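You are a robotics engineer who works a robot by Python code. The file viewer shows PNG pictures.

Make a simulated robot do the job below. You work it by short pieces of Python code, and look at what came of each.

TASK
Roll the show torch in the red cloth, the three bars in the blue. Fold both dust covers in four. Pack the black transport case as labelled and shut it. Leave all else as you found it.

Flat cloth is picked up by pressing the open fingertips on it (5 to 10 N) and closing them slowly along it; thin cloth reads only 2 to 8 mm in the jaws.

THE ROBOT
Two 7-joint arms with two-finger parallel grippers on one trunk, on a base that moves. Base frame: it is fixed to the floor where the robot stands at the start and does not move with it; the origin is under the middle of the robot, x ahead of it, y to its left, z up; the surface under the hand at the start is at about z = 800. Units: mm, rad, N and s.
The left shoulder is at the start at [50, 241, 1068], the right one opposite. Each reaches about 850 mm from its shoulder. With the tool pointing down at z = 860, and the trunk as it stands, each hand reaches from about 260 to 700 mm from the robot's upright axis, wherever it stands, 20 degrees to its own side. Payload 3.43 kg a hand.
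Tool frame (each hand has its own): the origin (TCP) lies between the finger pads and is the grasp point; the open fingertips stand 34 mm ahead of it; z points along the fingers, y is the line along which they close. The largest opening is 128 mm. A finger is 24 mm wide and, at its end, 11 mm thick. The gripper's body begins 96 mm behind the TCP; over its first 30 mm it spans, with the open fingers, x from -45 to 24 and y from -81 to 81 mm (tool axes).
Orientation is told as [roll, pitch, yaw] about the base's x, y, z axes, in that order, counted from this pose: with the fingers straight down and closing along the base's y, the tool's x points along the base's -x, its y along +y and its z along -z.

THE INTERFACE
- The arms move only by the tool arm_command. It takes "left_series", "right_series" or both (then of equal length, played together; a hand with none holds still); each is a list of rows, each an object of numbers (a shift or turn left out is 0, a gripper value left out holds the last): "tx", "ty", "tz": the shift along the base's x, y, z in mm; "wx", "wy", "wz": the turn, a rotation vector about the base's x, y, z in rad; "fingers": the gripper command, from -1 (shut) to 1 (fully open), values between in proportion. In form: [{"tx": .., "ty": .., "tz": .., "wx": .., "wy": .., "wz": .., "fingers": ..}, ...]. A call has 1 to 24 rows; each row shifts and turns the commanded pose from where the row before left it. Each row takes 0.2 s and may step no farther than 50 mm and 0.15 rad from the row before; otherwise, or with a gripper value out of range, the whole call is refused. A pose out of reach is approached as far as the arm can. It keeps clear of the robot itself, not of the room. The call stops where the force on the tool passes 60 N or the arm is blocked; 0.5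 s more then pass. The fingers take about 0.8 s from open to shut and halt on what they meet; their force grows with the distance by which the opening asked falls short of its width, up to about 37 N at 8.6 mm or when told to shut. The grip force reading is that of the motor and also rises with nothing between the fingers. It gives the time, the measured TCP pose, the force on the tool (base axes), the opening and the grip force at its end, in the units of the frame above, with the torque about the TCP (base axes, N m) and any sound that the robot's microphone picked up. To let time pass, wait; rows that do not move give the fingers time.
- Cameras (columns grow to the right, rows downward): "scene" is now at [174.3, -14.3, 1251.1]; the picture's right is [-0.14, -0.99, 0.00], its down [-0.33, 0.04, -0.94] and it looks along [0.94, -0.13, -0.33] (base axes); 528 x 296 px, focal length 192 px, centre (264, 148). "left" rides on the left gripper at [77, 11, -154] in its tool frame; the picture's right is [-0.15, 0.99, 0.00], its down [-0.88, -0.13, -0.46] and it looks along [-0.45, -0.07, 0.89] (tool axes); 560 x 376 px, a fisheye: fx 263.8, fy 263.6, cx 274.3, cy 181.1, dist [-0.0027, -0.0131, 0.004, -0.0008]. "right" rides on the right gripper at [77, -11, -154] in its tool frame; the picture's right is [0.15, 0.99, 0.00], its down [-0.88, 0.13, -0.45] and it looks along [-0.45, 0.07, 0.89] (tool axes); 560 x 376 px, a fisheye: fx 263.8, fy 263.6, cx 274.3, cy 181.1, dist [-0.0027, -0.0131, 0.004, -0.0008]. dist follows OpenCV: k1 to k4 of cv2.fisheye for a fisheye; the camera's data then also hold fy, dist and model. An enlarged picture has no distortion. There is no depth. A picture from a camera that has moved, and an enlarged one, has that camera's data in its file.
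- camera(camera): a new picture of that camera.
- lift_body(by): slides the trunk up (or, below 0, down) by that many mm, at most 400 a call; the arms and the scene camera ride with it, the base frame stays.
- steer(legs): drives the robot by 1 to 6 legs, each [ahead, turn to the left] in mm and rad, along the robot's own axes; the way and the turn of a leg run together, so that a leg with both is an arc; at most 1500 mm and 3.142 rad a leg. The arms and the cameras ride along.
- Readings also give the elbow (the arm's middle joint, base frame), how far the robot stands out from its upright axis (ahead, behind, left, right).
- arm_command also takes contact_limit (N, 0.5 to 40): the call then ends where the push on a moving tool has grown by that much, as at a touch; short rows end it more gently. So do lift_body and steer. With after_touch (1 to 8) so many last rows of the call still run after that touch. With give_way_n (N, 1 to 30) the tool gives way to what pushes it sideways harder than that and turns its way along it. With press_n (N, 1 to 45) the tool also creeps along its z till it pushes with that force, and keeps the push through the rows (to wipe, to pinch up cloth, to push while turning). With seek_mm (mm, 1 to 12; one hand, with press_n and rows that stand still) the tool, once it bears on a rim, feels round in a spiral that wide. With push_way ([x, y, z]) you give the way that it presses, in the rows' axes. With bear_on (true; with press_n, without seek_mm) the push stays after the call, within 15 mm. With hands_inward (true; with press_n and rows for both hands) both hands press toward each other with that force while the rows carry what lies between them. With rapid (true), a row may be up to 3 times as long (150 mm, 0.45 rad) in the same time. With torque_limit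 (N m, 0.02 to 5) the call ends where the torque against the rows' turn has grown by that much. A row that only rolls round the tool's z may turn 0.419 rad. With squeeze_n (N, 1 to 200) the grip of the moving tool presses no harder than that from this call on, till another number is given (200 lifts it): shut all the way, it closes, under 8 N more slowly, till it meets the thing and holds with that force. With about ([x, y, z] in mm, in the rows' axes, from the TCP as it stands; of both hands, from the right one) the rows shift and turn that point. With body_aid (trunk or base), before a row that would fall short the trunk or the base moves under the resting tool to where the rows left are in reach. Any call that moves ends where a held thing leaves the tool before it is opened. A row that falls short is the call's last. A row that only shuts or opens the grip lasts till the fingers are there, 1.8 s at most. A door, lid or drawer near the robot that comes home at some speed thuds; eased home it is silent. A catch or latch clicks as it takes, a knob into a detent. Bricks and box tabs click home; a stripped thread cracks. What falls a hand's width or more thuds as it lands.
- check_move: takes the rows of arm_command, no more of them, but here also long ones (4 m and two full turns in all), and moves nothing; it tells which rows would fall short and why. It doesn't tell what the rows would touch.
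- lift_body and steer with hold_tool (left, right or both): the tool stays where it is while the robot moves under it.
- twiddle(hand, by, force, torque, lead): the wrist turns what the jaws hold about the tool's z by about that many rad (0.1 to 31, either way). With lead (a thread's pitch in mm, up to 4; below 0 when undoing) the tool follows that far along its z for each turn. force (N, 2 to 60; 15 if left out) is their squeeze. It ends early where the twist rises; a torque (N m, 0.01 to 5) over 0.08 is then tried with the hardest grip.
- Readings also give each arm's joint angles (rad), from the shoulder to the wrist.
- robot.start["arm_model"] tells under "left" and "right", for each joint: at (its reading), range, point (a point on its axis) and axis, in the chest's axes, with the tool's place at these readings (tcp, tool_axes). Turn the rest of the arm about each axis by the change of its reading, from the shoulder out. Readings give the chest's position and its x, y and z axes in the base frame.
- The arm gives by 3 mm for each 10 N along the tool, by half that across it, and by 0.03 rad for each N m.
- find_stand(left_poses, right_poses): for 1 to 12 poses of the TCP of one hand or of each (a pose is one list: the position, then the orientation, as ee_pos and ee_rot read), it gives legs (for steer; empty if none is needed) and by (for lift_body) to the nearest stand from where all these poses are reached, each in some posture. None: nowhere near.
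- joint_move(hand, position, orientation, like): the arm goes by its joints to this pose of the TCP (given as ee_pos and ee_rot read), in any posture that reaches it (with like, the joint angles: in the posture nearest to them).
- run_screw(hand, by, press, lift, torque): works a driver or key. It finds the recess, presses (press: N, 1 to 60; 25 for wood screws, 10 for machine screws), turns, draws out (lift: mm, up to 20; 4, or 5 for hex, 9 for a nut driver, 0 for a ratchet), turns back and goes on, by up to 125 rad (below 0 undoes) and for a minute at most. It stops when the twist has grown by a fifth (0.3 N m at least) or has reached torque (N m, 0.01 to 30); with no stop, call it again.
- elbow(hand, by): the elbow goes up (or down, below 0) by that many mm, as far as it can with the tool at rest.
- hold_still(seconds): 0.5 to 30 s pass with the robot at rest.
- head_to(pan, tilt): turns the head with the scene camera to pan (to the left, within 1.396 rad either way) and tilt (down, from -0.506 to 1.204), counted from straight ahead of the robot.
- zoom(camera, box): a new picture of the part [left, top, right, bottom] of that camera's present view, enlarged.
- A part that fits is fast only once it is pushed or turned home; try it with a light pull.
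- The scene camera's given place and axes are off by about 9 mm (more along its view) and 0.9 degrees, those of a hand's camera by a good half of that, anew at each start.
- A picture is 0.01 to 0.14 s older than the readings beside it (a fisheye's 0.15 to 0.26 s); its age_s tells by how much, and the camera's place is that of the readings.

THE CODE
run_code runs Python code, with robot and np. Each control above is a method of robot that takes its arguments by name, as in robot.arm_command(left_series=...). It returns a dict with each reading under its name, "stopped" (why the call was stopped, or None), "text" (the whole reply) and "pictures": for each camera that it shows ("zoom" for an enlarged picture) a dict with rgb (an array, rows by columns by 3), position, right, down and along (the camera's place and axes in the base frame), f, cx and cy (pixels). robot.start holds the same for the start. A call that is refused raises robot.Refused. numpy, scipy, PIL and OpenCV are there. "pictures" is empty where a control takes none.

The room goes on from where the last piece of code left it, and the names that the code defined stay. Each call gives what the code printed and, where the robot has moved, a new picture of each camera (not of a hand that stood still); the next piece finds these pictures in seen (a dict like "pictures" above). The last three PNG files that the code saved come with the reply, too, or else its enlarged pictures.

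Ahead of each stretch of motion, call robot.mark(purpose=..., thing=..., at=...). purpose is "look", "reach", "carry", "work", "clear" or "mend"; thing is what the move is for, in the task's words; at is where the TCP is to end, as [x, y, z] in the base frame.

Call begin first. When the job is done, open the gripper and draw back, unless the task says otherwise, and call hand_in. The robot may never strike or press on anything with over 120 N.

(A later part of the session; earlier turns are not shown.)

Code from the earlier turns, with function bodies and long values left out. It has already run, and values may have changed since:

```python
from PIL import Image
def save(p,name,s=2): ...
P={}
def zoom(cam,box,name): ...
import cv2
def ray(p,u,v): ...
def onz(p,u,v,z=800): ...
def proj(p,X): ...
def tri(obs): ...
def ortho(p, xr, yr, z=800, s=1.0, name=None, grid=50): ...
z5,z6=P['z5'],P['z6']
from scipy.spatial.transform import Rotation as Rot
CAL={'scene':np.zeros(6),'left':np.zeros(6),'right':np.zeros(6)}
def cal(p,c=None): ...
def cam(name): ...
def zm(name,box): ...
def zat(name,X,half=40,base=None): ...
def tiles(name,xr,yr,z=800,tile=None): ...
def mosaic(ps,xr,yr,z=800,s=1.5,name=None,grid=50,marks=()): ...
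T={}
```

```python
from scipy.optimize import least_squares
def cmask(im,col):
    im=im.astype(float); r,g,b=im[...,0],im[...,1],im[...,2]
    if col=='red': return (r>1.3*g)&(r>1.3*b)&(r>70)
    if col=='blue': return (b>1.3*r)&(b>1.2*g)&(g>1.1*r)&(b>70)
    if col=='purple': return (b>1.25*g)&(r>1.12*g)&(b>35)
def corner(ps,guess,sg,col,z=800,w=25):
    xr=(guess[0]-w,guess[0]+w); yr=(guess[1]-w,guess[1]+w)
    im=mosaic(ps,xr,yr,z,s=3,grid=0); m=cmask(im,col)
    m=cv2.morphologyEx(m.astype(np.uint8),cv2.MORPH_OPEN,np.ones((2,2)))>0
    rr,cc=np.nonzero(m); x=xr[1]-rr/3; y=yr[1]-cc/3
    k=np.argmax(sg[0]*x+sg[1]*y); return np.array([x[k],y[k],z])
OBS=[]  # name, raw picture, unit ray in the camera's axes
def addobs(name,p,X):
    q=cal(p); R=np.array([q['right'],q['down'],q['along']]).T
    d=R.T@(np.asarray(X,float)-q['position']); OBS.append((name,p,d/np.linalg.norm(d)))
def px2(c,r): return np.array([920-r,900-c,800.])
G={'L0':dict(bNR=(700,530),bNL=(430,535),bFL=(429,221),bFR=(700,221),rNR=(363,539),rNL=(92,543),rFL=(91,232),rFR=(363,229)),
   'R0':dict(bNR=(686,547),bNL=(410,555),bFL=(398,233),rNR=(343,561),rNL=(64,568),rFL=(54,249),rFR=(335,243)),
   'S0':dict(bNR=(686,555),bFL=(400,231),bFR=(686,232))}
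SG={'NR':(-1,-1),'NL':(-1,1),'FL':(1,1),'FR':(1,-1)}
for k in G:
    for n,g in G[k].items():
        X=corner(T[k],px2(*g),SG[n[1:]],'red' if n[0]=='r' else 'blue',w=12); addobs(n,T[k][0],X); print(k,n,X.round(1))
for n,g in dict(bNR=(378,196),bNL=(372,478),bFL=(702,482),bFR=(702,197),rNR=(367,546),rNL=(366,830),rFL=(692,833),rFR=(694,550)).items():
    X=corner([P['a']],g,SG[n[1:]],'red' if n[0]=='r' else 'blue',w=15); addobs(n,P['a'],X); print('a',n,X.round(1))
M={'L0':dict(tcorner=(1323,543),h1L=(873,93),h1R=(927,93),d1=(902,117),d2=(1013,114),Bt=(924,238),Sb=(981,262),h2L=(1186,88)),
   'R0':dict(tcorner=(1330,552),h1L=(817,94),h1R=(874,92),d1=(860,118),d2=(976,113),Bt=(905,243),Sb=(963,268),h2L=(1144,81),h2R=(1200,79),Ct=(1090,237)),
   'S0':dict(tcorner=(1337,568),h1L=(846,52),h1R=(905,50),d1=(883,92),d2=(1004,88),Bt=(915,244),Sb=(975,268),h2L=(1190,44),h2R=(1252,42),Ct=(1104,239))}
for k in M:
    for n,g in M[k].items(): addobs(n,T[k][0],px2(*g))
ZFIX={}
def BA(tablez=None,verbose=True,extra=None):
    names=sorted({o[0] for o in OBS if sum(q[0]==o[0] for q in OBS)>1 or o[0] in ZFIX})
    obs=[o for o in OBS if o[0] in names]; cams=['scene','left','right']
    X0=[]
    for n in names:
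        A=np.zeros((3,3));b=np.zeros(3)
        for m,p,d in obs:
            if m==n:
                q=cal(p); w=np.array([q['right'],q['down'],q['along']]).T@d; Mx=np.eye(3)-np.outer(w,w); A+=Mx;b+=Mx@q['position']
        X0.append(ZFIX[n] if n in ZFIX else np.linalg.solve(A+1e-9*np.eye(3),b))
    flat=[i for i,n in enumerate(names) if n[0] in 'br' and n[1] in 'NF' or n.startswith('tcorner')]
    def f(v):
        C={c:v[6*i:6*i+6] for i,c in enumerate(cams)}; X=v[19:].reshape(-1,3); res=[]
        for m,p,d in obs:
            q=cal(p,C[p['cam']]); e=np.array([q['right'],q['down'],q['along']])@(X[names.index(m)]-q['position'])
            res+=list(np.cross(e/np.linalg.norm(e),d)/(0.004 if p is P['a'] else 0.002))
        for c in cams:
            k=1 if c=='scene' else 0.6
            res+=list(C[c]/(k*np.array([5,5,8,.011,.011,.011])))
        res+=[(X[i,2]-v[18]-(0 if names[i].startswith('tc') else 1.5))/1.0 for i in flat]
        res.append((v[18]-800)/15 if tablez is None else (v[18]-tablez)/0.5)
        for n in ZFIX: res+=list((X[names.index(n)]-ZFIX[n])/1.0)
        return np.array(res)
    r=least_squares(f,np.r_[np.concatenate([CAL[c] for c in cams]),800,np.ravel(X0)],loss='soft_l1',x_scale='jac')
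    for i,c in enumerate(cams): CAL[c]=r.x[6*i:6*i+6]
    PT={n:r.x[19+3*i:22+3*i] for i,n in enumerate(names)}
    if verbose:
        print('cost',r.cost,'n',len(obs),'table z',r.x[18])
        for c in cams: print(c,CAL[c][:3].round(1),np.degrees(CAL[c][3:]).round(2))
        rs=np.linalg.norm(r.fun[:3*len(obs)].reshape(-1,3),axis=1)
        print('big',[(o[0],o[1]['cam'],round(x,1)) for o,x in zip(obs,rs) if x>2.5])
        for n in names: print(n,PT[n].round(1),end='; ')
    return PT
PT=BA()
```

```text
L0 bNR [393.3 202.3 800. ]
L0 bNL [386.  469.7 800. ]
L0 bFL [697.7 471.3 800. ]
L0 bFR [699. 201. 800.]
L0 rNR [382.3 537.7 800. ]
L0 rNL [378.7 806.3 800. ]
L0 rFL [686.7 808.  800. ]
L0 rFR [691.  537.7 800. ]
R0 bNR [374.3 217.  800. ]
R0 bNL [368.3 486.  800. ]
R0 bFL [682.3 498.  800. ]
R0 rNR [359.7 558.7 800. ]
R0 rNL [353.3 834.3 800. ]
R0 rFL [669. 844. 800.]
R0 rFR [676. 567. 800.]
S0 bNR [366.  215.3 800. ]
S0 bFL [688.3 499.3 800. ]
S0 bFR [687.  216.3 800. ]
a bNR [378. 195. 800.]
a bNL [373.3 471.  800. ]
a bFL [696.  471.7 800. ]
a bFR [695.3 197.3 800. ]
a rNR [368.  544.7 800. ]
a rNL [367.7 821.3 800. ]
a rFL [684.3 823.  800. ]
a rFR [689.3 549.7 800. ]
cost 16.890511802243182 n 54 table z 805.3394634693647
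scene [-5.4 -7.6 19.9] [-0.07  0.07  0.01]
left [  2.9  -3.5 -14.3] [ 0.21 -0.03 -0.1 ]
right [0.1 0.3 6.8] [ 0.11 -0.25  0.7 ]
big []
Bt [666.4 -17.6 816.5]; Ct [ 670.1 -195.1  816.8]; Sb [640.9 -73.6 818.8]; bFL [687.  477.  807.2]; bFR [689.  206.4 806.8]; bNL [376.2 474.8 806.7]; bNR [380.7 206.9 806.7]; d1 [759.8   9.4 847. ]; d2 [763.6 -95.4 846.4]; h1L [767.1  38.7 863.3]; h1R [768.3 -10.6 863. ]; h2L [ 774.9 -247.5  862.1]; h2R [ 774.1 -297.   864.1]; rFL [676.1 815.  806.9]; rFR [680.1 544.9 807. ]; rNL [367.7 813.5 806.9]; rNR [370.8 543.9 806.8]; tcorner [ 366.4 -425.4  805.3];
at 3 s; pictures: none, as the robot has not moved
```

```python
AM=robot.start['arm_model']
R0=np.diag([-1.,1,-1])
def RPY(r=0,p=0,y=0,deg=True): return Rot.from_euler('xyz',[r,p,y],degrees=deg).as_matrix()@R0
def toRPY(R): return Rot.from_matrix(R@R0).as_euler('xyz')
def rv(ax,deg): return Rot.from_rotvec(np.radians(deg)*np.asarray(ax,float)/np.linalg.norm(ax)).as_matrix()
EX,EY,EZ=np.eye(3)
def fk(h,q,pts=False):
    m=AM[h]; R=np.eye(3); t=np.zeros(3); J=[]
    for i in range(7):
        a=np.array(m['axis'][i]); a=a/np.linalg.norm(a); p=np.array(m['point'][i])
        J.append((R@p+t,R@a))
        th=q[i]-m['at'][i]; K=np.array([[0,-a[2],a[1]],[a[2],0,-a[0]],[-a[1],a[0],0]])
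        Ri=np.eye(3)+np.sin(th)*K+(1-np.cos(th))*K@K
        t=R@(p-Ri@p)+t; R=R@Ri
    X=R@np.array(m['tcp'])+t; Rt=R@np.array(m['tool_axes']).T
    return (X,Rt,J) if pts else (X,Rt)
def ik(h,X,R,q0,base=(0,0,0),cz=1068,it=60):
    Rb=rv(EZ,np.degrees(base[2])); Xc=Rb.T@(np.array(X,float)-[base[0],base[1],cz]); Rc=Rb.T@R
    lo,hi=np.array(AM[h]['range']).T; q=np.clip(np.array(q0,float),lo,hi)
    for k in range(it):
        x,r,J=fk(h,q,True); e=np.r_[(Xc-x)/300,Rot.from_matrix(Rc@r.T).as_rotvec()]
        if np.linalg.norm(e)<1e-3: break
        Jm=np.array([np.r_[np.cross(a,x-p)/300,a] for p,a in J]).T
        w=np.ones(7)
        for _ in range(3):
            Jw=Jm*w; dq=w*(Jw.T@np.linalg.solve(Jw@Jw.T+2e-3*np.eye(6),e))
            bad=((q<=lo+1e-6)&(dq<0))|((q>=hi-1e-6)&(dq>0))
            if not bad.any(): break
            w[bad]=0
        q=np.clip(q+dq*min(1,0.4/max(1e-9,abs(dq).max())),lo,hi)
    return q,np.linalg.norm(e[:3])*300,np.degrees(np.linalg.norm(e[3:]))
for h in ['left','right']:
    p=np.array(AM[h]['point']); print(h,np.linalg.norm(p[3]-p[1]),np.linalg.norm(p[5]-p[3]))
    print(max(np.linalg.norm(fk(h,[0,0,0,a,0,0,0],True)[2][5][0]-p[1]) for a in np.linspace(0.035,0.6,20)))
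S=dict(robot.start)
def upd(r):
    for k,v in r.items():
        if k not in('pictures','text'): S[k]=v
    return r
def pose(h): return np.array(S[h+'_ee_pos'],float),RPY(*S[h+'_ee_rot'],deg=False)
def show(r=None,hs=('left','right')):
    if r is not None and r.get('stopped'): print('STOPPED:',r['stopped'])
    if r is not None:
        for l in r['text'].split('\n'):
            if not any(l.startswith(k) for k in ('left_','right_','clock','trunk','robot x','stands','chest','head')): print('  >',l)
    for h in hs:
        print(h,np.round(S[h+'_ee_pos'],1),'rpy',np.degrees(S[h+'_ee_rot']).round(1),'F',S[h+'_force'],'w',S[h+'_width'],'g',S[h+'_grip_force'],'q',np.round(S[h+'_joint angles'],2),'el',S[h+'_elbow'])
    print('t',S['clock'],'base',S['robot x, y, heading'],'chest z',S['chest position'][2])
for x in (640,660,680):
    print(x,robot.check_move(left_series=[dict(tx=x-360.2,ty=241-97.3,tz=840-1252.3)])['text'])
```

```text
left 310.69124545117137 300.6731281641244
611.3610178993354
right 310.73256990537703 300.5862604977147
611.3176621666502
640 every row is in reach
660 every row is in reach
680 left hand would fall short: row 1 (row 1: the arm is stretched; short by 33.0 mm and 0.0 rad; no clear posture reaches the last pose from here; it does with the base 100.0 mm ahead and 0.0 to the left; it does with the tool turned by [0.367, -0.367, 0.0] rad about the base axes; with body_aid the robot looks for a place from which the rows are in reach)
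at 3 s; pictures: scene
```

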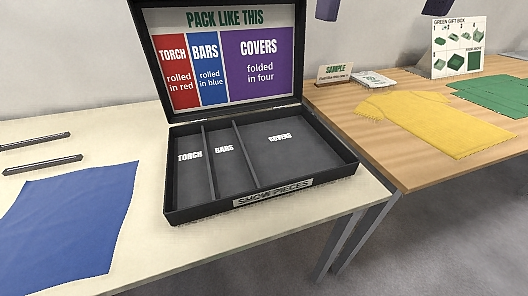

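```python
TZ=805
z2=cal(P['z2']); z1=cal(P['z1'])
for n,uv in dict(b2FL=(266,116),b2FR=(447,166),b2BR=(454,158),b1FL=(243,198),b1FR=(439,274),b1BR=(452,262)).items(): print(n,onz(z2,*uv,TZ).round(1))
for h in (12,14,16,18):
    print(h,[onz(z2,*uv,TZ+h).round(1) for uv in [(244,184),(256,177),(441,259),(454,250)]])
print('torch',onz(z2,58,78,TZ+17).round(1),onz(z2,219,146,TZ+17).round(1))
print('b3',onz(z1,439,224,TZ).round(1),onz(z1,451,216,TZ).round(1),onz(z1,290,198,TZ).round(1))
print('heap',[onz(z1,*uv,TZ).round(0) for uv in [(277,228),(225,230),(125,220),(80,195)]])
a=cal(P['a']); print('table corners',onz(a,112,87,TZ),onz(a,222,56,TZ),onz(a,405,107,TZ))
```

```text
b2FL [868.8 637.6 805. ]
b2FR [895.8 459.5 805. ]
b2BR [913.1 463.1 805. ]
b1FL [733.  551.3 805. ]
b1FR [742.8 372.6 805. ]
b1BR [763.6 374.3 805. ]
12 [array([734. , 551.8, 817. ]), array([750. , 552.4, 817. ]), array([743.5, 373.6, 817. ]), array([760.7, 373.3, 817. ])]
14 [array([731.1, 549.4, 819. ]), array([746.9, 550. , 819. ]), array([740.4, 372.1, 819. ]), array([757.6, 371.8, 819. ])]
16 [array([728.1, 547. , 821. ]), array([743.9, 547.6, 821. ]), array([737.4, 370.6, 821. ]), array([754.5, 370.3, 821. ])]
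18 [array([725.1, 544.6, 823. ]), array([740.8, 545.2, 823. ]), array([734.3, 369.1, 823. ]), array([751.4, 368.8, 823. ])]
torch [769.4 814.9 822. ] [764.3 605.3 822. ]
b3 [641.2 864.9 805. ] [657.6 870.5 805. ] [ 584.8 1003.2  805. ]
heap [array([545., 957., 805.]), array([514., 985., 805.]), array([ 467., 1064.,  805.]), array([ 463., 1143.,  805.])]
table corners [ 322.48947317 1313.4067261   805.        ] [1064.22924007 1355.68326963  805.        ] [1116.7316433   144.79393904  805.        ]
at 3 s; pictures: none, as the robot has not moved
```

```python
def simlegs(legs,st=None):
    x,y,t=st if st is not None else S['robot x, y, heading']
    for a,d in legs:
        if abs(d)<1e-6: x+=a*np.cos(t); y+=a*np.sin(t)
        else: Rr=a/d; x+=Rr*(np.sin(t+d)-np.sin(t)); y-=Rr*(np.cos(t+d)-np.cos(t))
        t+=d
    return np.array([x,y,t])
sol=least_squares(lambda v:(simlegs([[0,v[0]],[v[1],0],[200,0.95-v[0]]])-[95,510,0.95])[:2],[1.5,300]).x
legs=[[0,float(sol[0])],[float(sol[1]),0],[200,float(0.95-sol[0])]]; print(legs,simlegs(legs))
robot.mark(purpose="reach",thing="show torch",at=[498,600,1211])
r=upd(robot.steer(legs=legs)); show(r)
robot.mark(purpose="look",thing="show torch, bars and cloths",at=[float(v) for v in S['right_ee_pos']])
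r=upd(robot.head_to(pan=-0.65,tilt=0.75)); 
P['d']=cam('scene'); save(P['d'],'d.png')
```

```text
[[0, 1.4897718865989102], [325.8231363185943, 0], [200, -0.5397718865989103]] [ 95.    510.      0.949]
left [ 171.6  857.5 1252.9] rpy [-0.1  0.  58.4] F [-0.1, 0.7, 0.1] w 128.1 g 0.1 q [ 2.72  0.22 -1.99  1.09  2.62 -2.01  0.87] el [-87.0, 808.0, 1345.1]
right [ 455.5  704.2 1212.1] rpy [ 0.2 -0.3 58.3] F [-0.5, 0.0, 0.6] w 128.1 g 0.1 q [-0.46  2.56  1.14  1.34  2.41 -2.01  0.75] el [495.0, 441.0, 1305.0]
t 10.7 base [69.6, 498.4, 1.013] chest z 1067.7
at 12 s; pictures: scene, right, left, d.png
```

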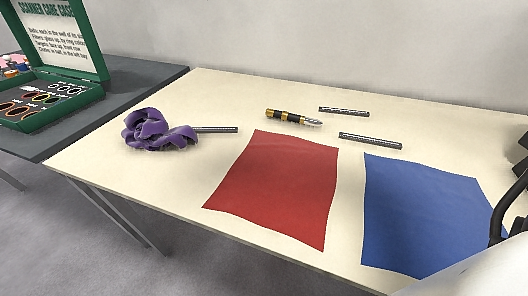

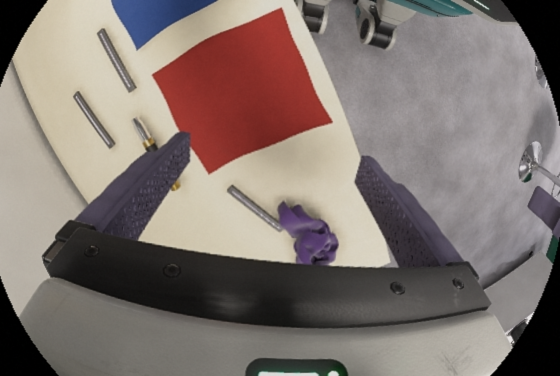

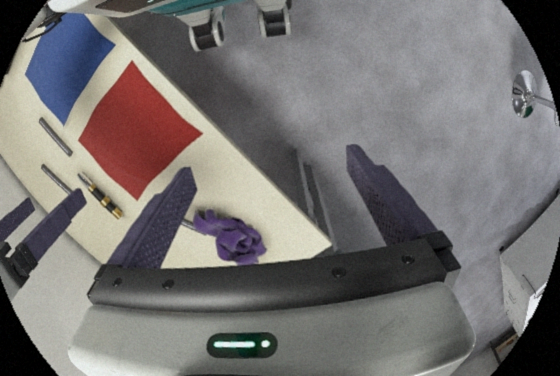

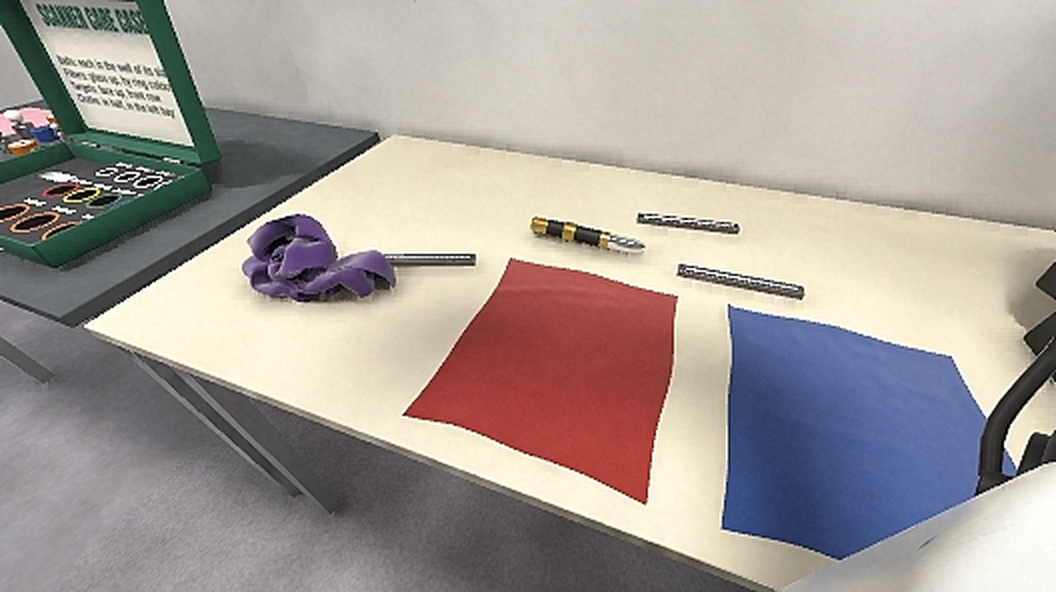

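```python
T['S1']=tiles('scene',(320,950),(180,1330),z=TZ)
T['R1']=tiles('right',(320,950),(180,1330),z=TZ)
T['L1']=tiles('left',(320,950),(180,1330),z=TZ)
for k in ['S1','R1','L1']: mosaic(T[k],(300,950),(150,1350),z=TZ,s=1.1,name=k+'.png')
```

```text
at 12 s; pictures: S1.png, R1.png, L1.png
```

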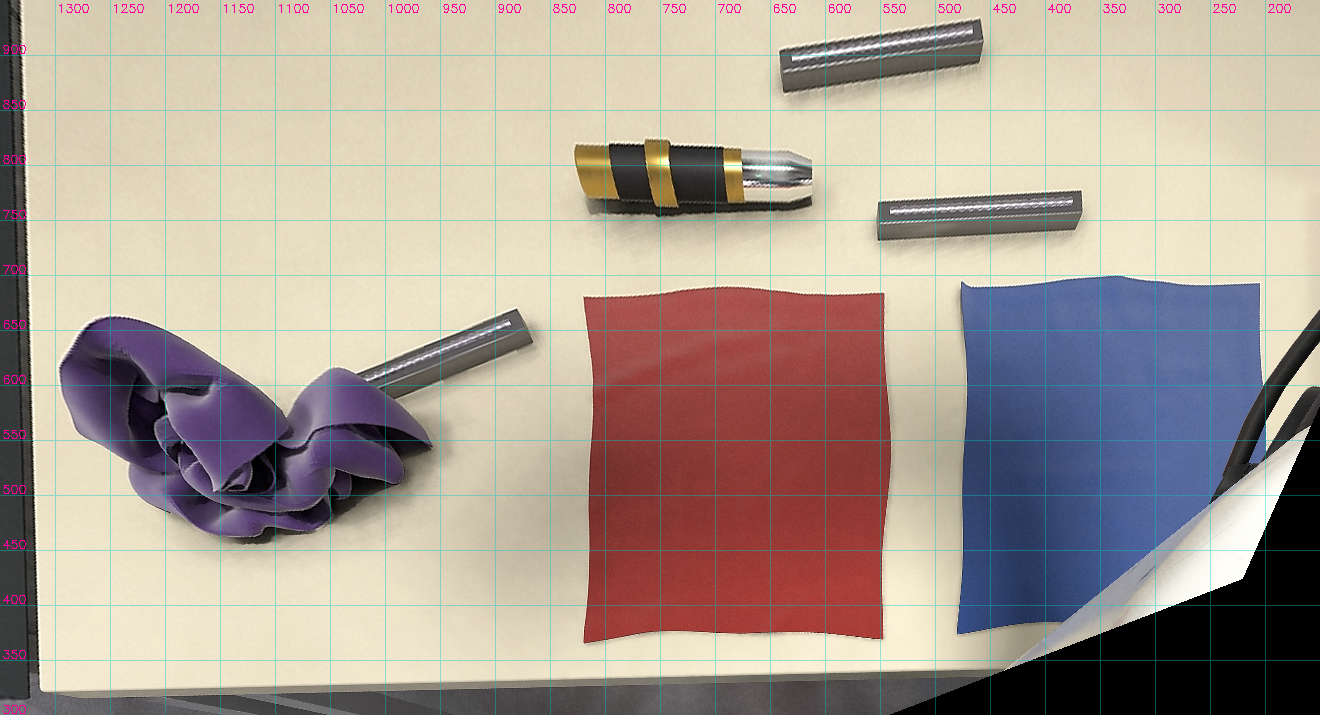

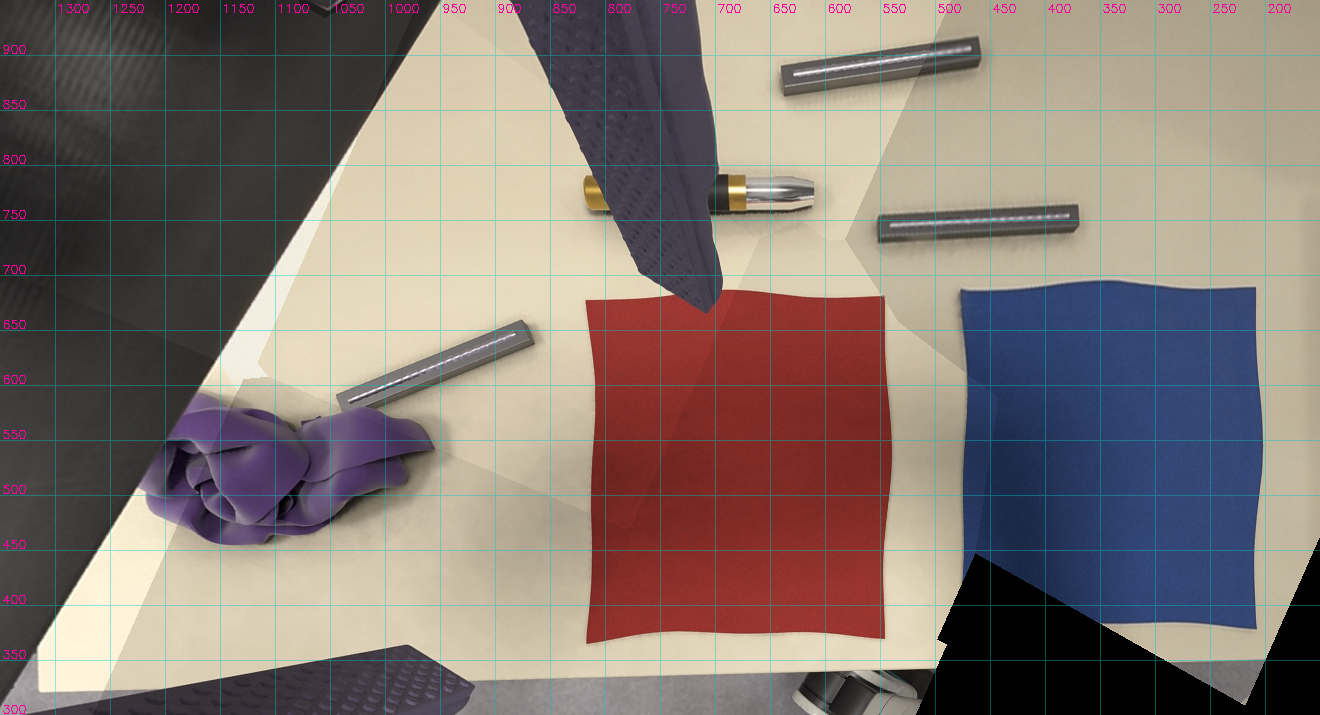

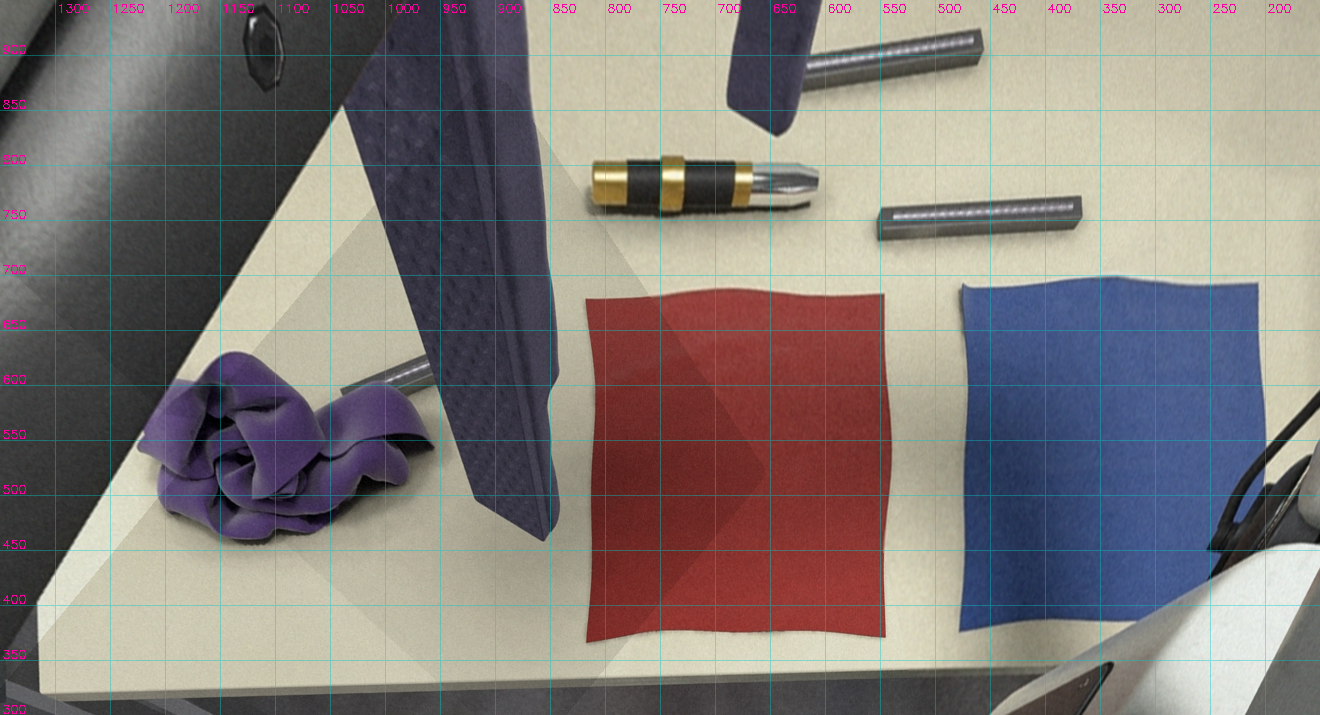

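```python
new=[]
for k,ns in dict(S1=['rNR','rNL','rFL','rFR','bNL','bFR'],R1=['rNR','rNL','rFL','rFR','bFR','bNR'],L1=['rNR','rNL','rFL','rFR','bNL','bFR']).items():
    for n in ns:
        X=corner(T[k],PT[n],SG[n[1:]],'red' if n[0]=='r' else 'blue',z=TZ,w=14); new.append((n,T[k][0],X))
def px3(c,r): return np.array([950-r/1.1,1350-c/1.1,TZ])
for k,g in dict(S1=(41,690),R1=(39,692),L1=(41,692)).items(): new.append(('tcorner2',T[k][0],px3(*g)))
for o in new: addobs(*o)
PT=BA()
for c in ['scene','right','left']:
    p=zat(c,[530,1090,840],half=32 if c=='scene' else 42); P['heap_'+c]=p; save(p,'h_'+c+'.png',2 if c=='scene' else 1)
```

```text
cost 21.466532968442678 n 75 table z 799.5318460267536
scene [-2.1 -6.7 23.7] [-0.21 -0.27 -0.05]
left [  3.5  -4.4 -11.7] [ 0.15  0.03 -0.16]
right [-1.6  1.6 10.3] [ 0.19 -0.19  0.6 ]
big []
Bt [670.1 -17.2 810.4]; Ct [ 674.2 -195.6  810.5]; Sb [644.5 -73.6 812.7]; bFL [689.8 480.8 801.4]; bFR [692.4 208.8 800.9]; bNL [377.1 478.7 800.5]; bNR [382.4 208.  800.9]; d1 [764.1  10.2 841. ]; d2 [768.  -95.2 840.3]; h1L [771.4  39.7 857.4]; h1R [772.6  -9.9 857.1]; h2L [ 779.8 -248.2  855.9]; h2R [ 780.  -298.   857.1]; rFL [679.1 819.6 801.4]; rFR [683.4 548.3 801.2]; rNL [367.1 818.8 801. ]; rNR [371.8 546.7 801. ]; tcorner [ 369.3 -427.6  799.5]; tcorner2 [ 321.6 1317.6  799.6];
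at 12 s; pictures: h_scene.png, h_right.png, h_left.png
```

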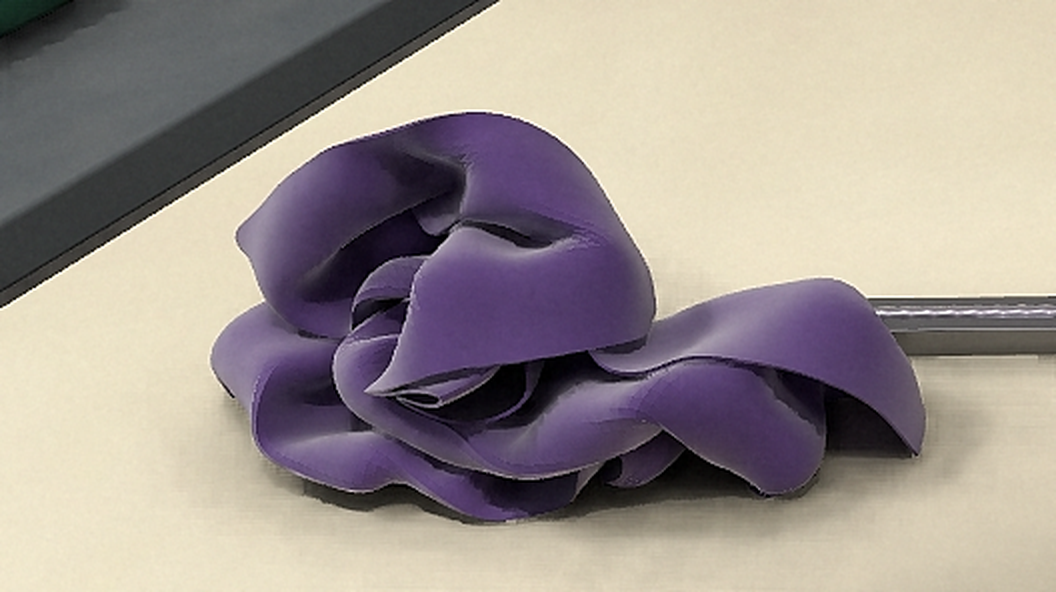

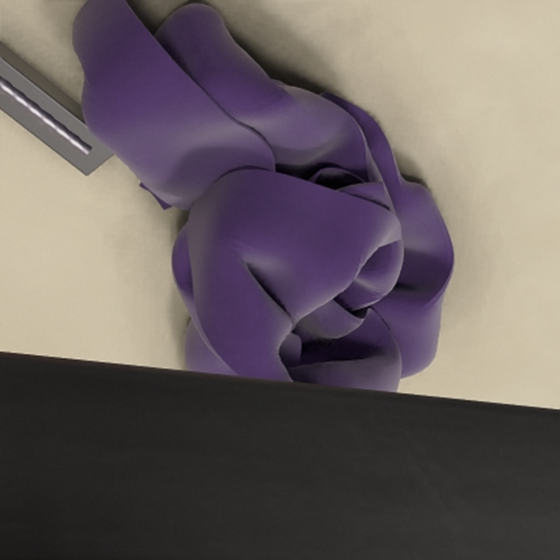

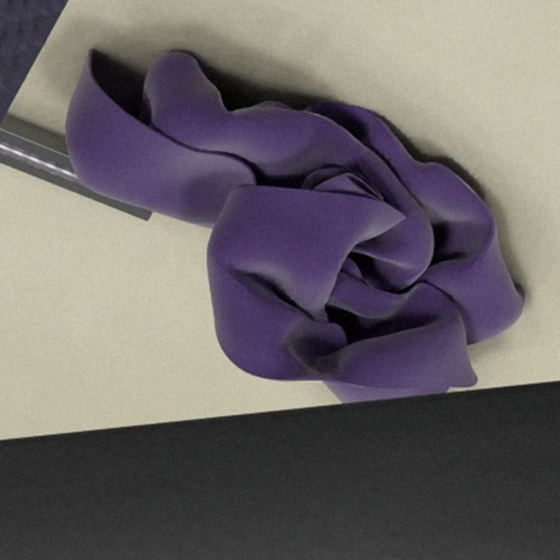

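```python
TZ=800
ims=[mosaic(T[k],(700,930),(350,850),z=z,s=2.2,name='tmp.png',grid=20) for k,z in [('R1',816)]]
mosaic(T['R1'],(720,930),(350,850),z=812,s=2.5,name='m1.png',grid=20)
mosaic(T['L1'],(720,930),(350,850),z=816,s=2.5,name='m2.png',grid=20)
mosaic(T['S1'],(720,930),(350,850),z=816,s=2.5,name='m3.png',grid=20)

from scipy.spatial.transform import Slerp
from scipy.interpolate import PchipInterpolator
def W2F(w): return float(np.clip(w/64.0-1,-1,1))
CMD={}   # last commanded opening
for h in ('left','right'): CMD[h]=128.
def plan(h,wps,start=None,step=45.,rstep=0.135,wstep=40.,smooth=True):
    """wps: list of (pos, R or None, width or None[, rows]); gives dense poses"""
    X,R=start if start is not None else pose(h); w=CMD[h]
    Xs=[X];Rs=[R];Ws=[w];N=[0]
    for wp in wps:
        x=Xs[-1] if wp[0] is None else np.array(wp[0],float); r=Rs[-1] if wp[1] is None else wp[1]; w=Ws[-1] if wp[2] is None else wp[2]
        n=max(np.linalg.norm(x-Xs[-1])/step,Rot.from_matrix(r@Rs[-1].T).magnitude()/rstep,abs(w-Ws[-1])/wstep,1)
        n=int(np.ceil(n-1e-6))
        if len(wp)>3: n=max(n,wp[3])
        Xs.append(x);Rs.append(r);Ws.append(w);N.append(N[-1]+n)
    t=np.arange(N[-1]+1); Xs=np.array(Xs)
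    lin=np.stack([np.interp(t,N,Xs[:,i]) for i in range(3)],1)
    Xd=lin
    if smooth and len(N)>2:
        pc=PchipInterpolator(N,Xs)(t)
        for a in (1,.75,.5,.25,0):
            Xd=a*pc+(1-a)*lin
            if np.linalg.norm(np.diff(Xd,axis=0),axis=1).max()<49.5: break
    return Xd,Slerp(N,Rot.from_matrix(Rs))(t).as_matrix(),np.interp(t,N,Ws)
def torows(pl):
    X,R,W=pl; rows=[]
    for i in range(1,len(X)):
        d=X[i]-X[i-1]; w=Rot.from_matrix(R[i]@R[i-1].T).as_rotvec()
        rows.append(dict(tx=float(d[0]),ty=float(d[1]),tz=float(d[2]),wx=float(w[0]),wy=float(w[1]),wz=float(w[2]),fingers=W2F(W[i])))
    return rows
def pad(rows,n): return rows+[dict(fingers=rows[-1]['fingers'])]*(n-len(rows))
def merge(rows,k):
    out=[]
    for i in range(0,len(rows),k):
        g=rows[i:i+k]; r=Rot.identity()
        for a in g: r=Rot.from_rotvec([a.get('wx',0),a.get('wy',0),a.get('wz',0)])*r
        w=r.as_rotvec(); out.append(dict(tx=sum(a.get('tx',0) for a in g),ty=sum(a.get('ty',0) for a in g),tz=sum(a.get('tz',0) for a in g),wx=float(w[0]),wy=float(w[1]),wz=float(w[2]),fingers=g[-1]['fingers']))
    return out
def mkrows(L=None,R=None,**pk):
    rs={h:torows(plan(h,w,**pk)) for h,w in (('left',L),('right',R)) if w is not None}
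    n=max(len(v) for v in rs.values()); return {h:pad(v,n) for h,v in rs.items()},n
def chk(L=None,R=None,**pk):
    rs,n=mkrows(L,R,**pk); k=int(np.ceil(n/24))
    t=robot.check_move(**{h+'_series':merge(v,k) for h,v in rs.items()})['text']; print(n,'rows (x%d):'%k,t); return 'every row is in reach' in t
def go(L=None,R=None,pk={},quiet=False,**kw):
    rs,n=mkrows(L,R,**pk); k=int(np.ceil(n/24)); m=int(np.ceil(n/k))
    for i in range(0,n,m):
        r=upd(robot.arm_command(**{h+'_series':v[i:i+m] for h,v in rs.items()},**kw))
        for h,v in rs.items(): CMD[h]=(v[min(i+m,n)-1]['fingers']+1)*64
        if r['stopped']: break
    if not quiet or r['stopped']: show(r,tuple(rs))
    return r
def tip(Xt,R,back=0.):
    "TCP for fingertips (moved back along the tool by 'back') at Xt"
    return np.array(Xt,float)-R[:,2]*(34-back)
def mk(purpose,thing,at): robot.mark(purpose=purpose,thing=thing,at=[round(float(v),1) for v in at])
```

```text
at 12 s; pictures: m1.png, m2.png, m3.png
```

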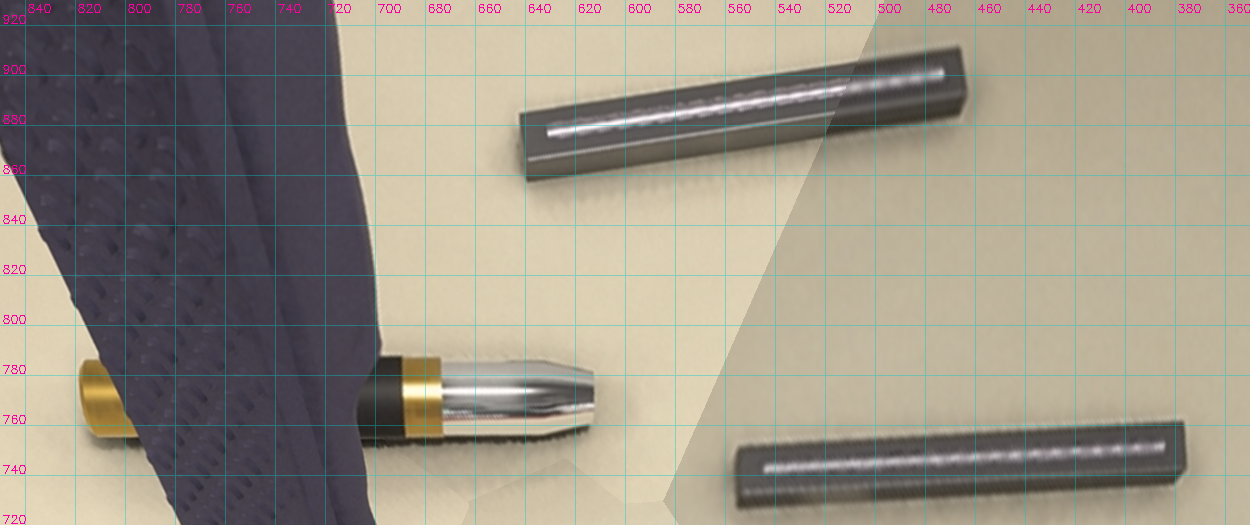

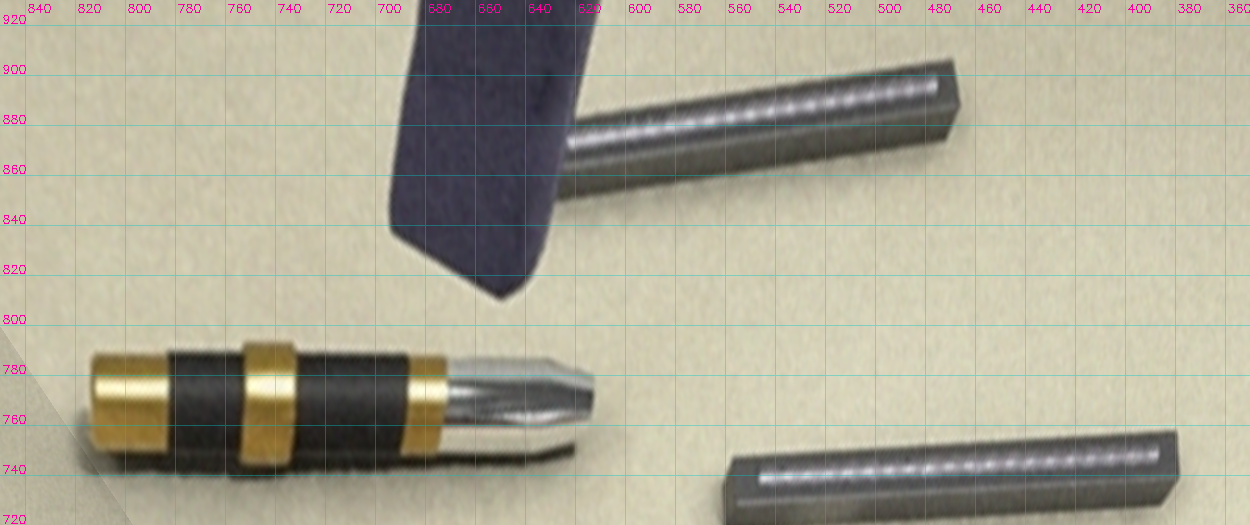

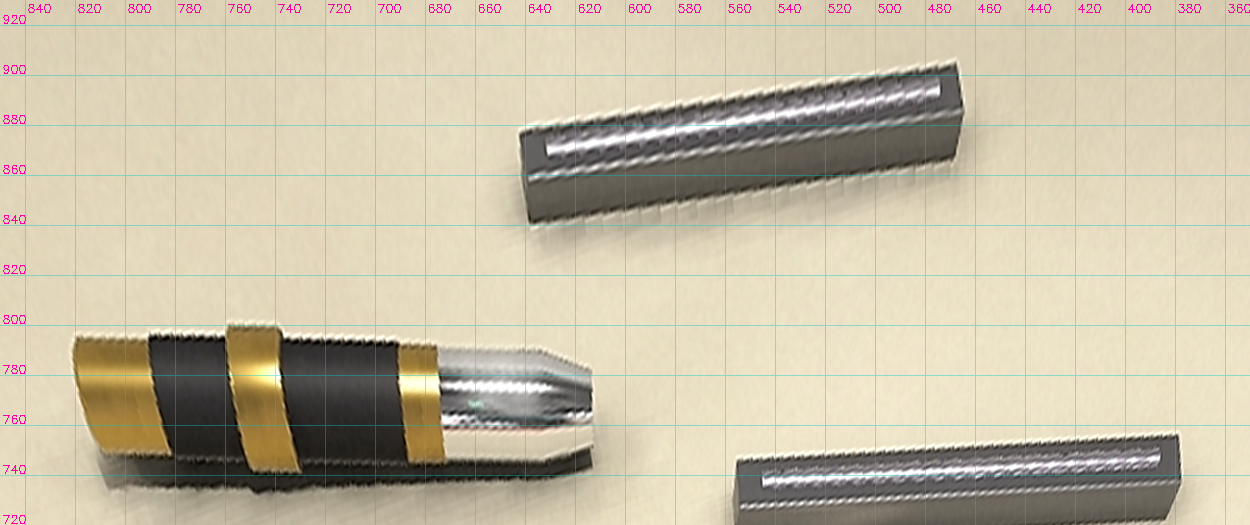

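```python
Ra=RPY(0,0,90)
W=[([730,712,960],Ra,62),([769,712,880],Ra,62),([769,712,840],Ra,62,2)]
if chk(R=W):
    mk("reach","show torch",[769,712,840])
    go(R=W)
    r=upd(robot.arm_command(right_series=[dict(fingers=-1)])); CMD['right']=0; show(r,['right'])
```

```text
13 rows (x1): every row is in reach
  > right joints allow a turn about the tool's z of: [3.665, -2.269]
right [768.5 711.8 839.8] rpy [ 0.  0. 90.] F [-1.2, -1.0, 2.2] w 61.9 g 0.0 q [-1.15  2.32  0.7   0.99  2.13 -1.3  -0.59] el [591.0, 479.0, 1145.0]
t 15.0 base [69.8, 498.9, 1.013] chest z 1068.0
  > right joints allow a turn about the tool's z of: [3.665, -2.269]
right [768.3 712.  839.9] rpy [ 0.  0. 90.] F [-1.0, -0.2, 1.8] w 33.1 g 36.6 q [-1.14  2.32  0.7   0.99  2.13 -1.3  -0.59] el [591.0, 479.0, 1145.0]
t 15.9 base [69.8, 498.9, 1.013] chest z 1068.0
at 16 s; pictures: scene, right
```

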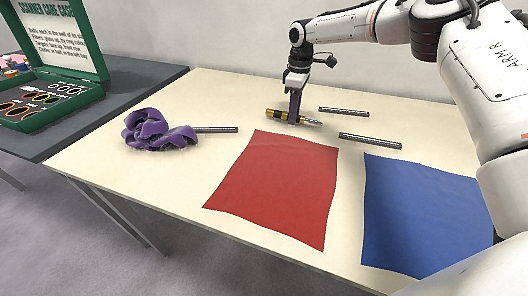

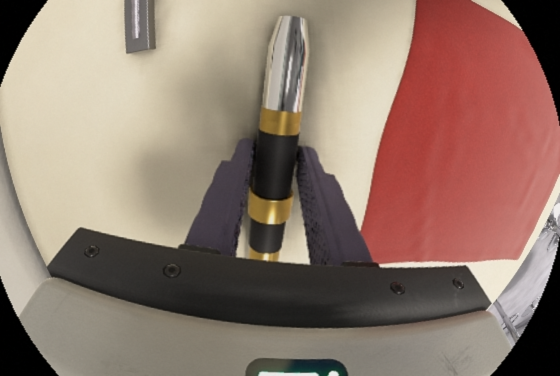

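```python
save(zm('right',[200,90,350,240]),'a.png',1)
save(zat('scene',[769,712,830],half=22),'b.png',2)
```

```text
at 16 s; pictures: a.png, b.png
```

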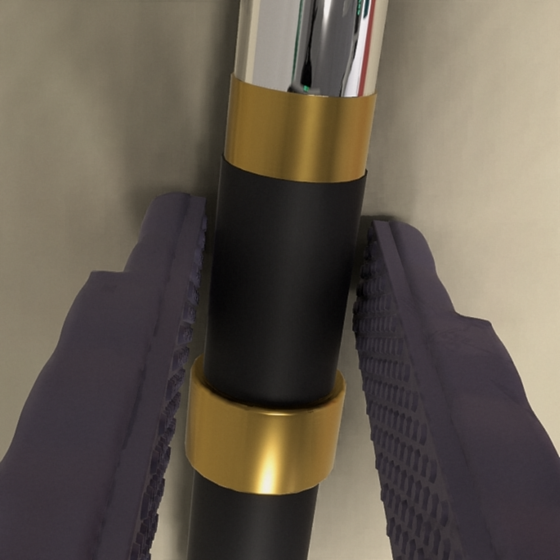

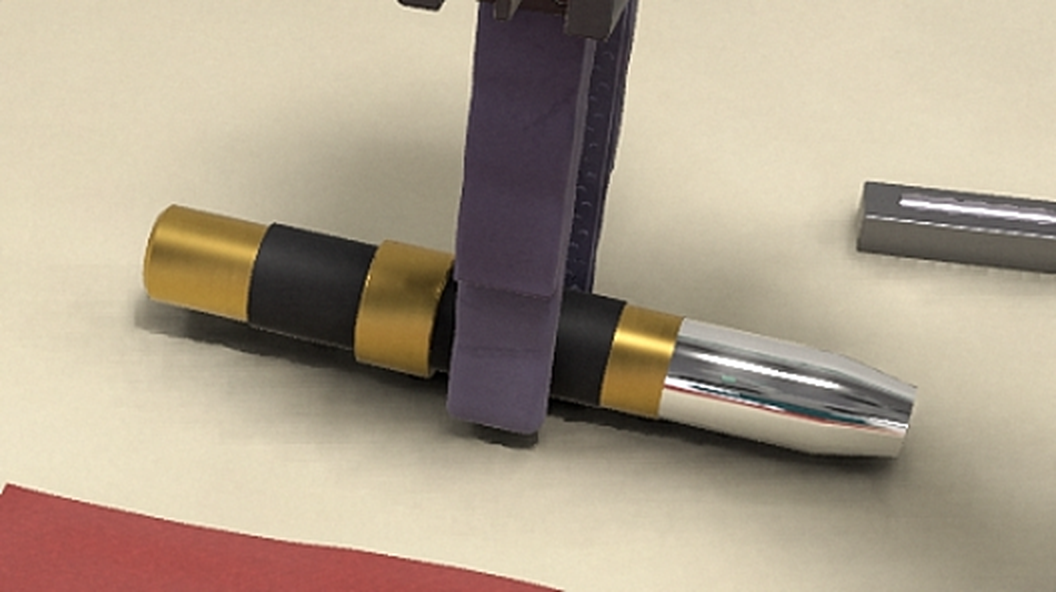

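```python
Rb=RPY(0,0,91)
W=[([755,711,880],None,0),([520,685,880],Rb,0),([487,682.5,850],Rb,0),([487,682.5,842],Rb,0,2)]
if chk(R=W):
    mk("carry","show torch onto the red cloth",[487,682.5,842])
    go(R=W)
    CMD['right']=33
    mk("clear","show torch",[487,682.5,880])
    go(R=[(None,None,46,3),([487,682.5,882],None,46,2)],quiet=True)
    mk("reach","near edge of the red cloth",[400,683,850])
    go(R=[([440,683,884],None,40),([401,683,852],None,36,2)])
    T['t']=tiles('right',(340,560),(540,830)); mosaic(T['t'],(330,560),(520,850),z=801,s=3,name='a.png',grid=20)
```

```text
10 rows (x1): every row is in reach
  > right joints allow a turn about the tool's z of: [2.793, -3.316]
right [488.1 682.1 842.4] rpy [ 0.2  0.  90.8] F [-0.6, -1.1, -2.9] w 33.1 g 37.2 q [-0.74  2.27  0.6   2.14  1.88 -1.09  0.37] el [573.0, 425.0, 1211.0]
t 18.3 base [69.8, 498.9, 1.013] chest z 1068.0
  > right joints allow a turn about the tool's z of: [2.269, -3.665]
right [400.9 682.7 852.1] rpy [-0.2  0.  90.8] F [-0.2, 0.3, 1.0] w 37.6 g 0.0 q [-0.81  2.41  0.8   2.3   1.87 -1.08  0.7 ] el [561.0, 468.0, 1224.0]
t 21.8 base [69.9, 498.9, 1.013] chest z 1068.7
at 22 s; pictures: scene, right, a.png
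```

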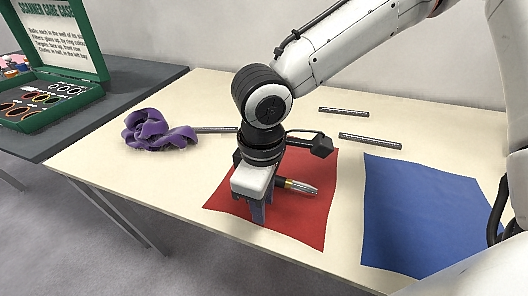

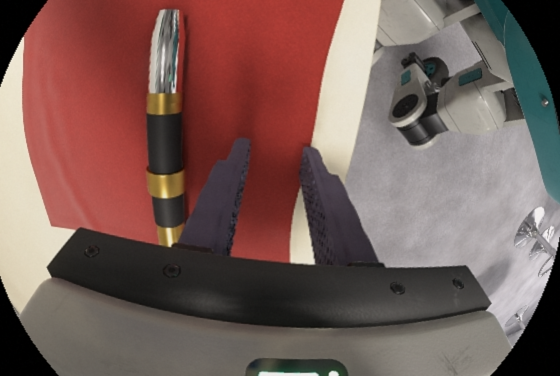

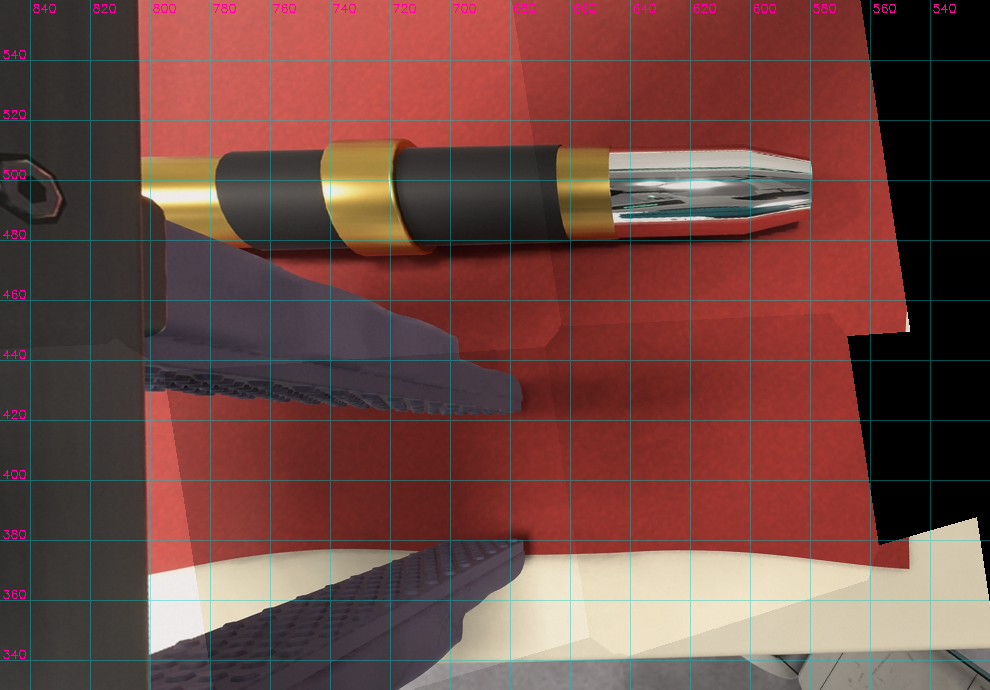

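```python
def pinch(hs,n=6,press=7,pre=3,post=3,**kw):
    "hs: hand -> shift of the TCP while closing"
    rs={}
    for h,d in hs.items():
        w0=CMD[h]; rows=[dict(fingers=W2F(w0))]*pre
        for i in range(1,n+1): rows.append(dict(tx=float(d[0]/n),ty=float(d[1]/n),tz=float(d[2]/n) if len(d)>2 else 0.,fingers=W2F(w0*(1-i/n))))
        rows+=[dict(fingers=-1)]*post; rs[h+'_series']=rows; CMD[h]=0
    r=upd(robot.arm_command(**rs,press_n=press,**kw)); show(r,tuple(hs)); return r
mk("work","pinch the near edge of the red cloth",[420,683,835])
go(R=[([403,683,837.5],RPY(0,0,91),None,2)],quiet=True)
pinch({'right':(17,0)})
save(zm('right',[190,70,370,250]),'a.png',1)
save(zat('scene',[430,683,815],half=36),'b.png',2)
```

```text
> right joints allow a turn about the tool's z of: [2.443, -3.665]
right [419.6 683.9 836.2] rpy [ 0.1  0.  91.2] F [-1.0, -1.3, 7.5] w 2.3 g 34.9 q [-0.84  2.37  0.74  2.27  1.83 -1.06  0.64] el [568.0, 463.0, 1213.0]
t 25.1 base [69.8, 498.9, 1.013] chest z 1068.6
at 25 s; pictures: scene, right, a.png, b.png
```

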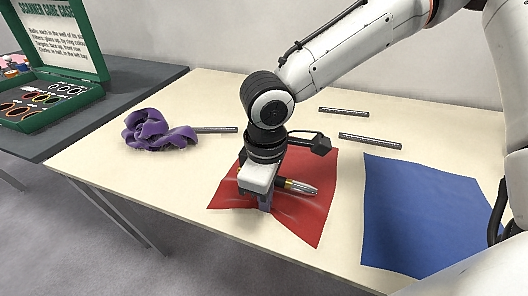

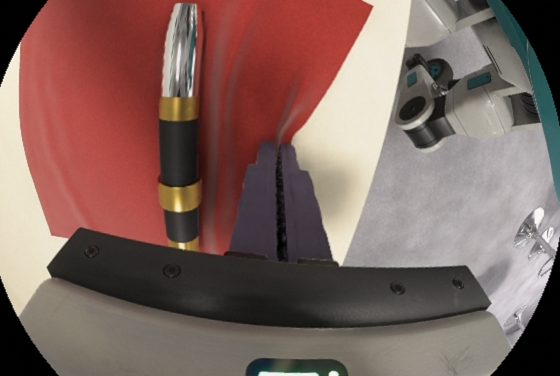

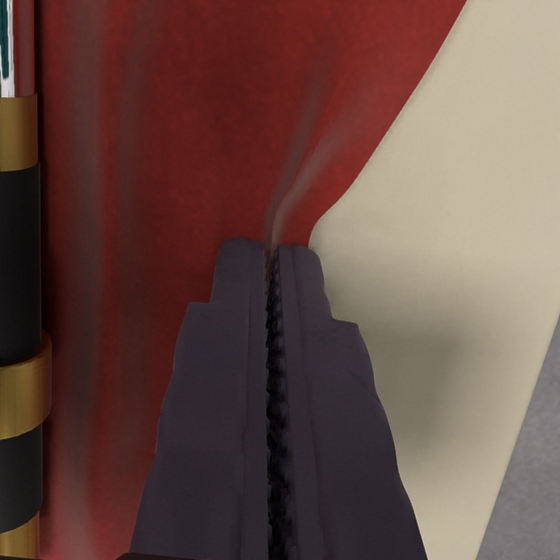

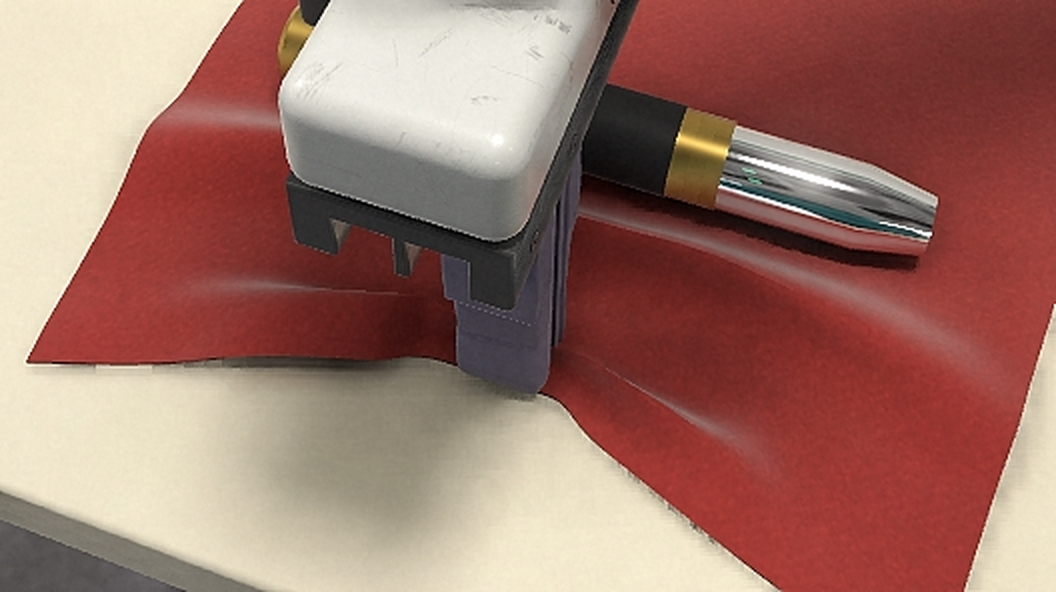

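```python
def TY(a,Rb=RPY(0,0,91),ax=rv(EZ,1)@EY): return rv(ax,a)@Rb
arc=[(424,825,5),(440,856,14),(468,869,24),(497,860,34),(517,841,42),(524,824,45)]
W=[(tip([x,683.5,z],TY(a)),TY(a),0,2) for x,z,a in arc]
if chk(R=W):
    mk("work","fold the red cloth's edge over the torch",W[-1][0])
    go(R=W)
    save(zat('scene',[490,683,815],half=42),'b.png',2)
    save(zat('left',[490,683,815],half=60),'a.png',1)
```

```text
12 rows (x1): every row is in reach
  > right joints allow a turn about the tool's z of: [3.665, -2.443]
right [548.7 683.1 845.9] rpy [44.9  0.  91.1] F [-0.2, -1.3, 3.6] w 2.3 g 34.9 q [-1.15  2.16  0.71  1.35  2.65 -1.52 -0.56] el [601.0, 434.0, 1130.0]
t 28.0 base [69.9, 498.9, 1.013] chest z 1067.8
at 28 s; pictures: scene, right, b.png, a.png
```

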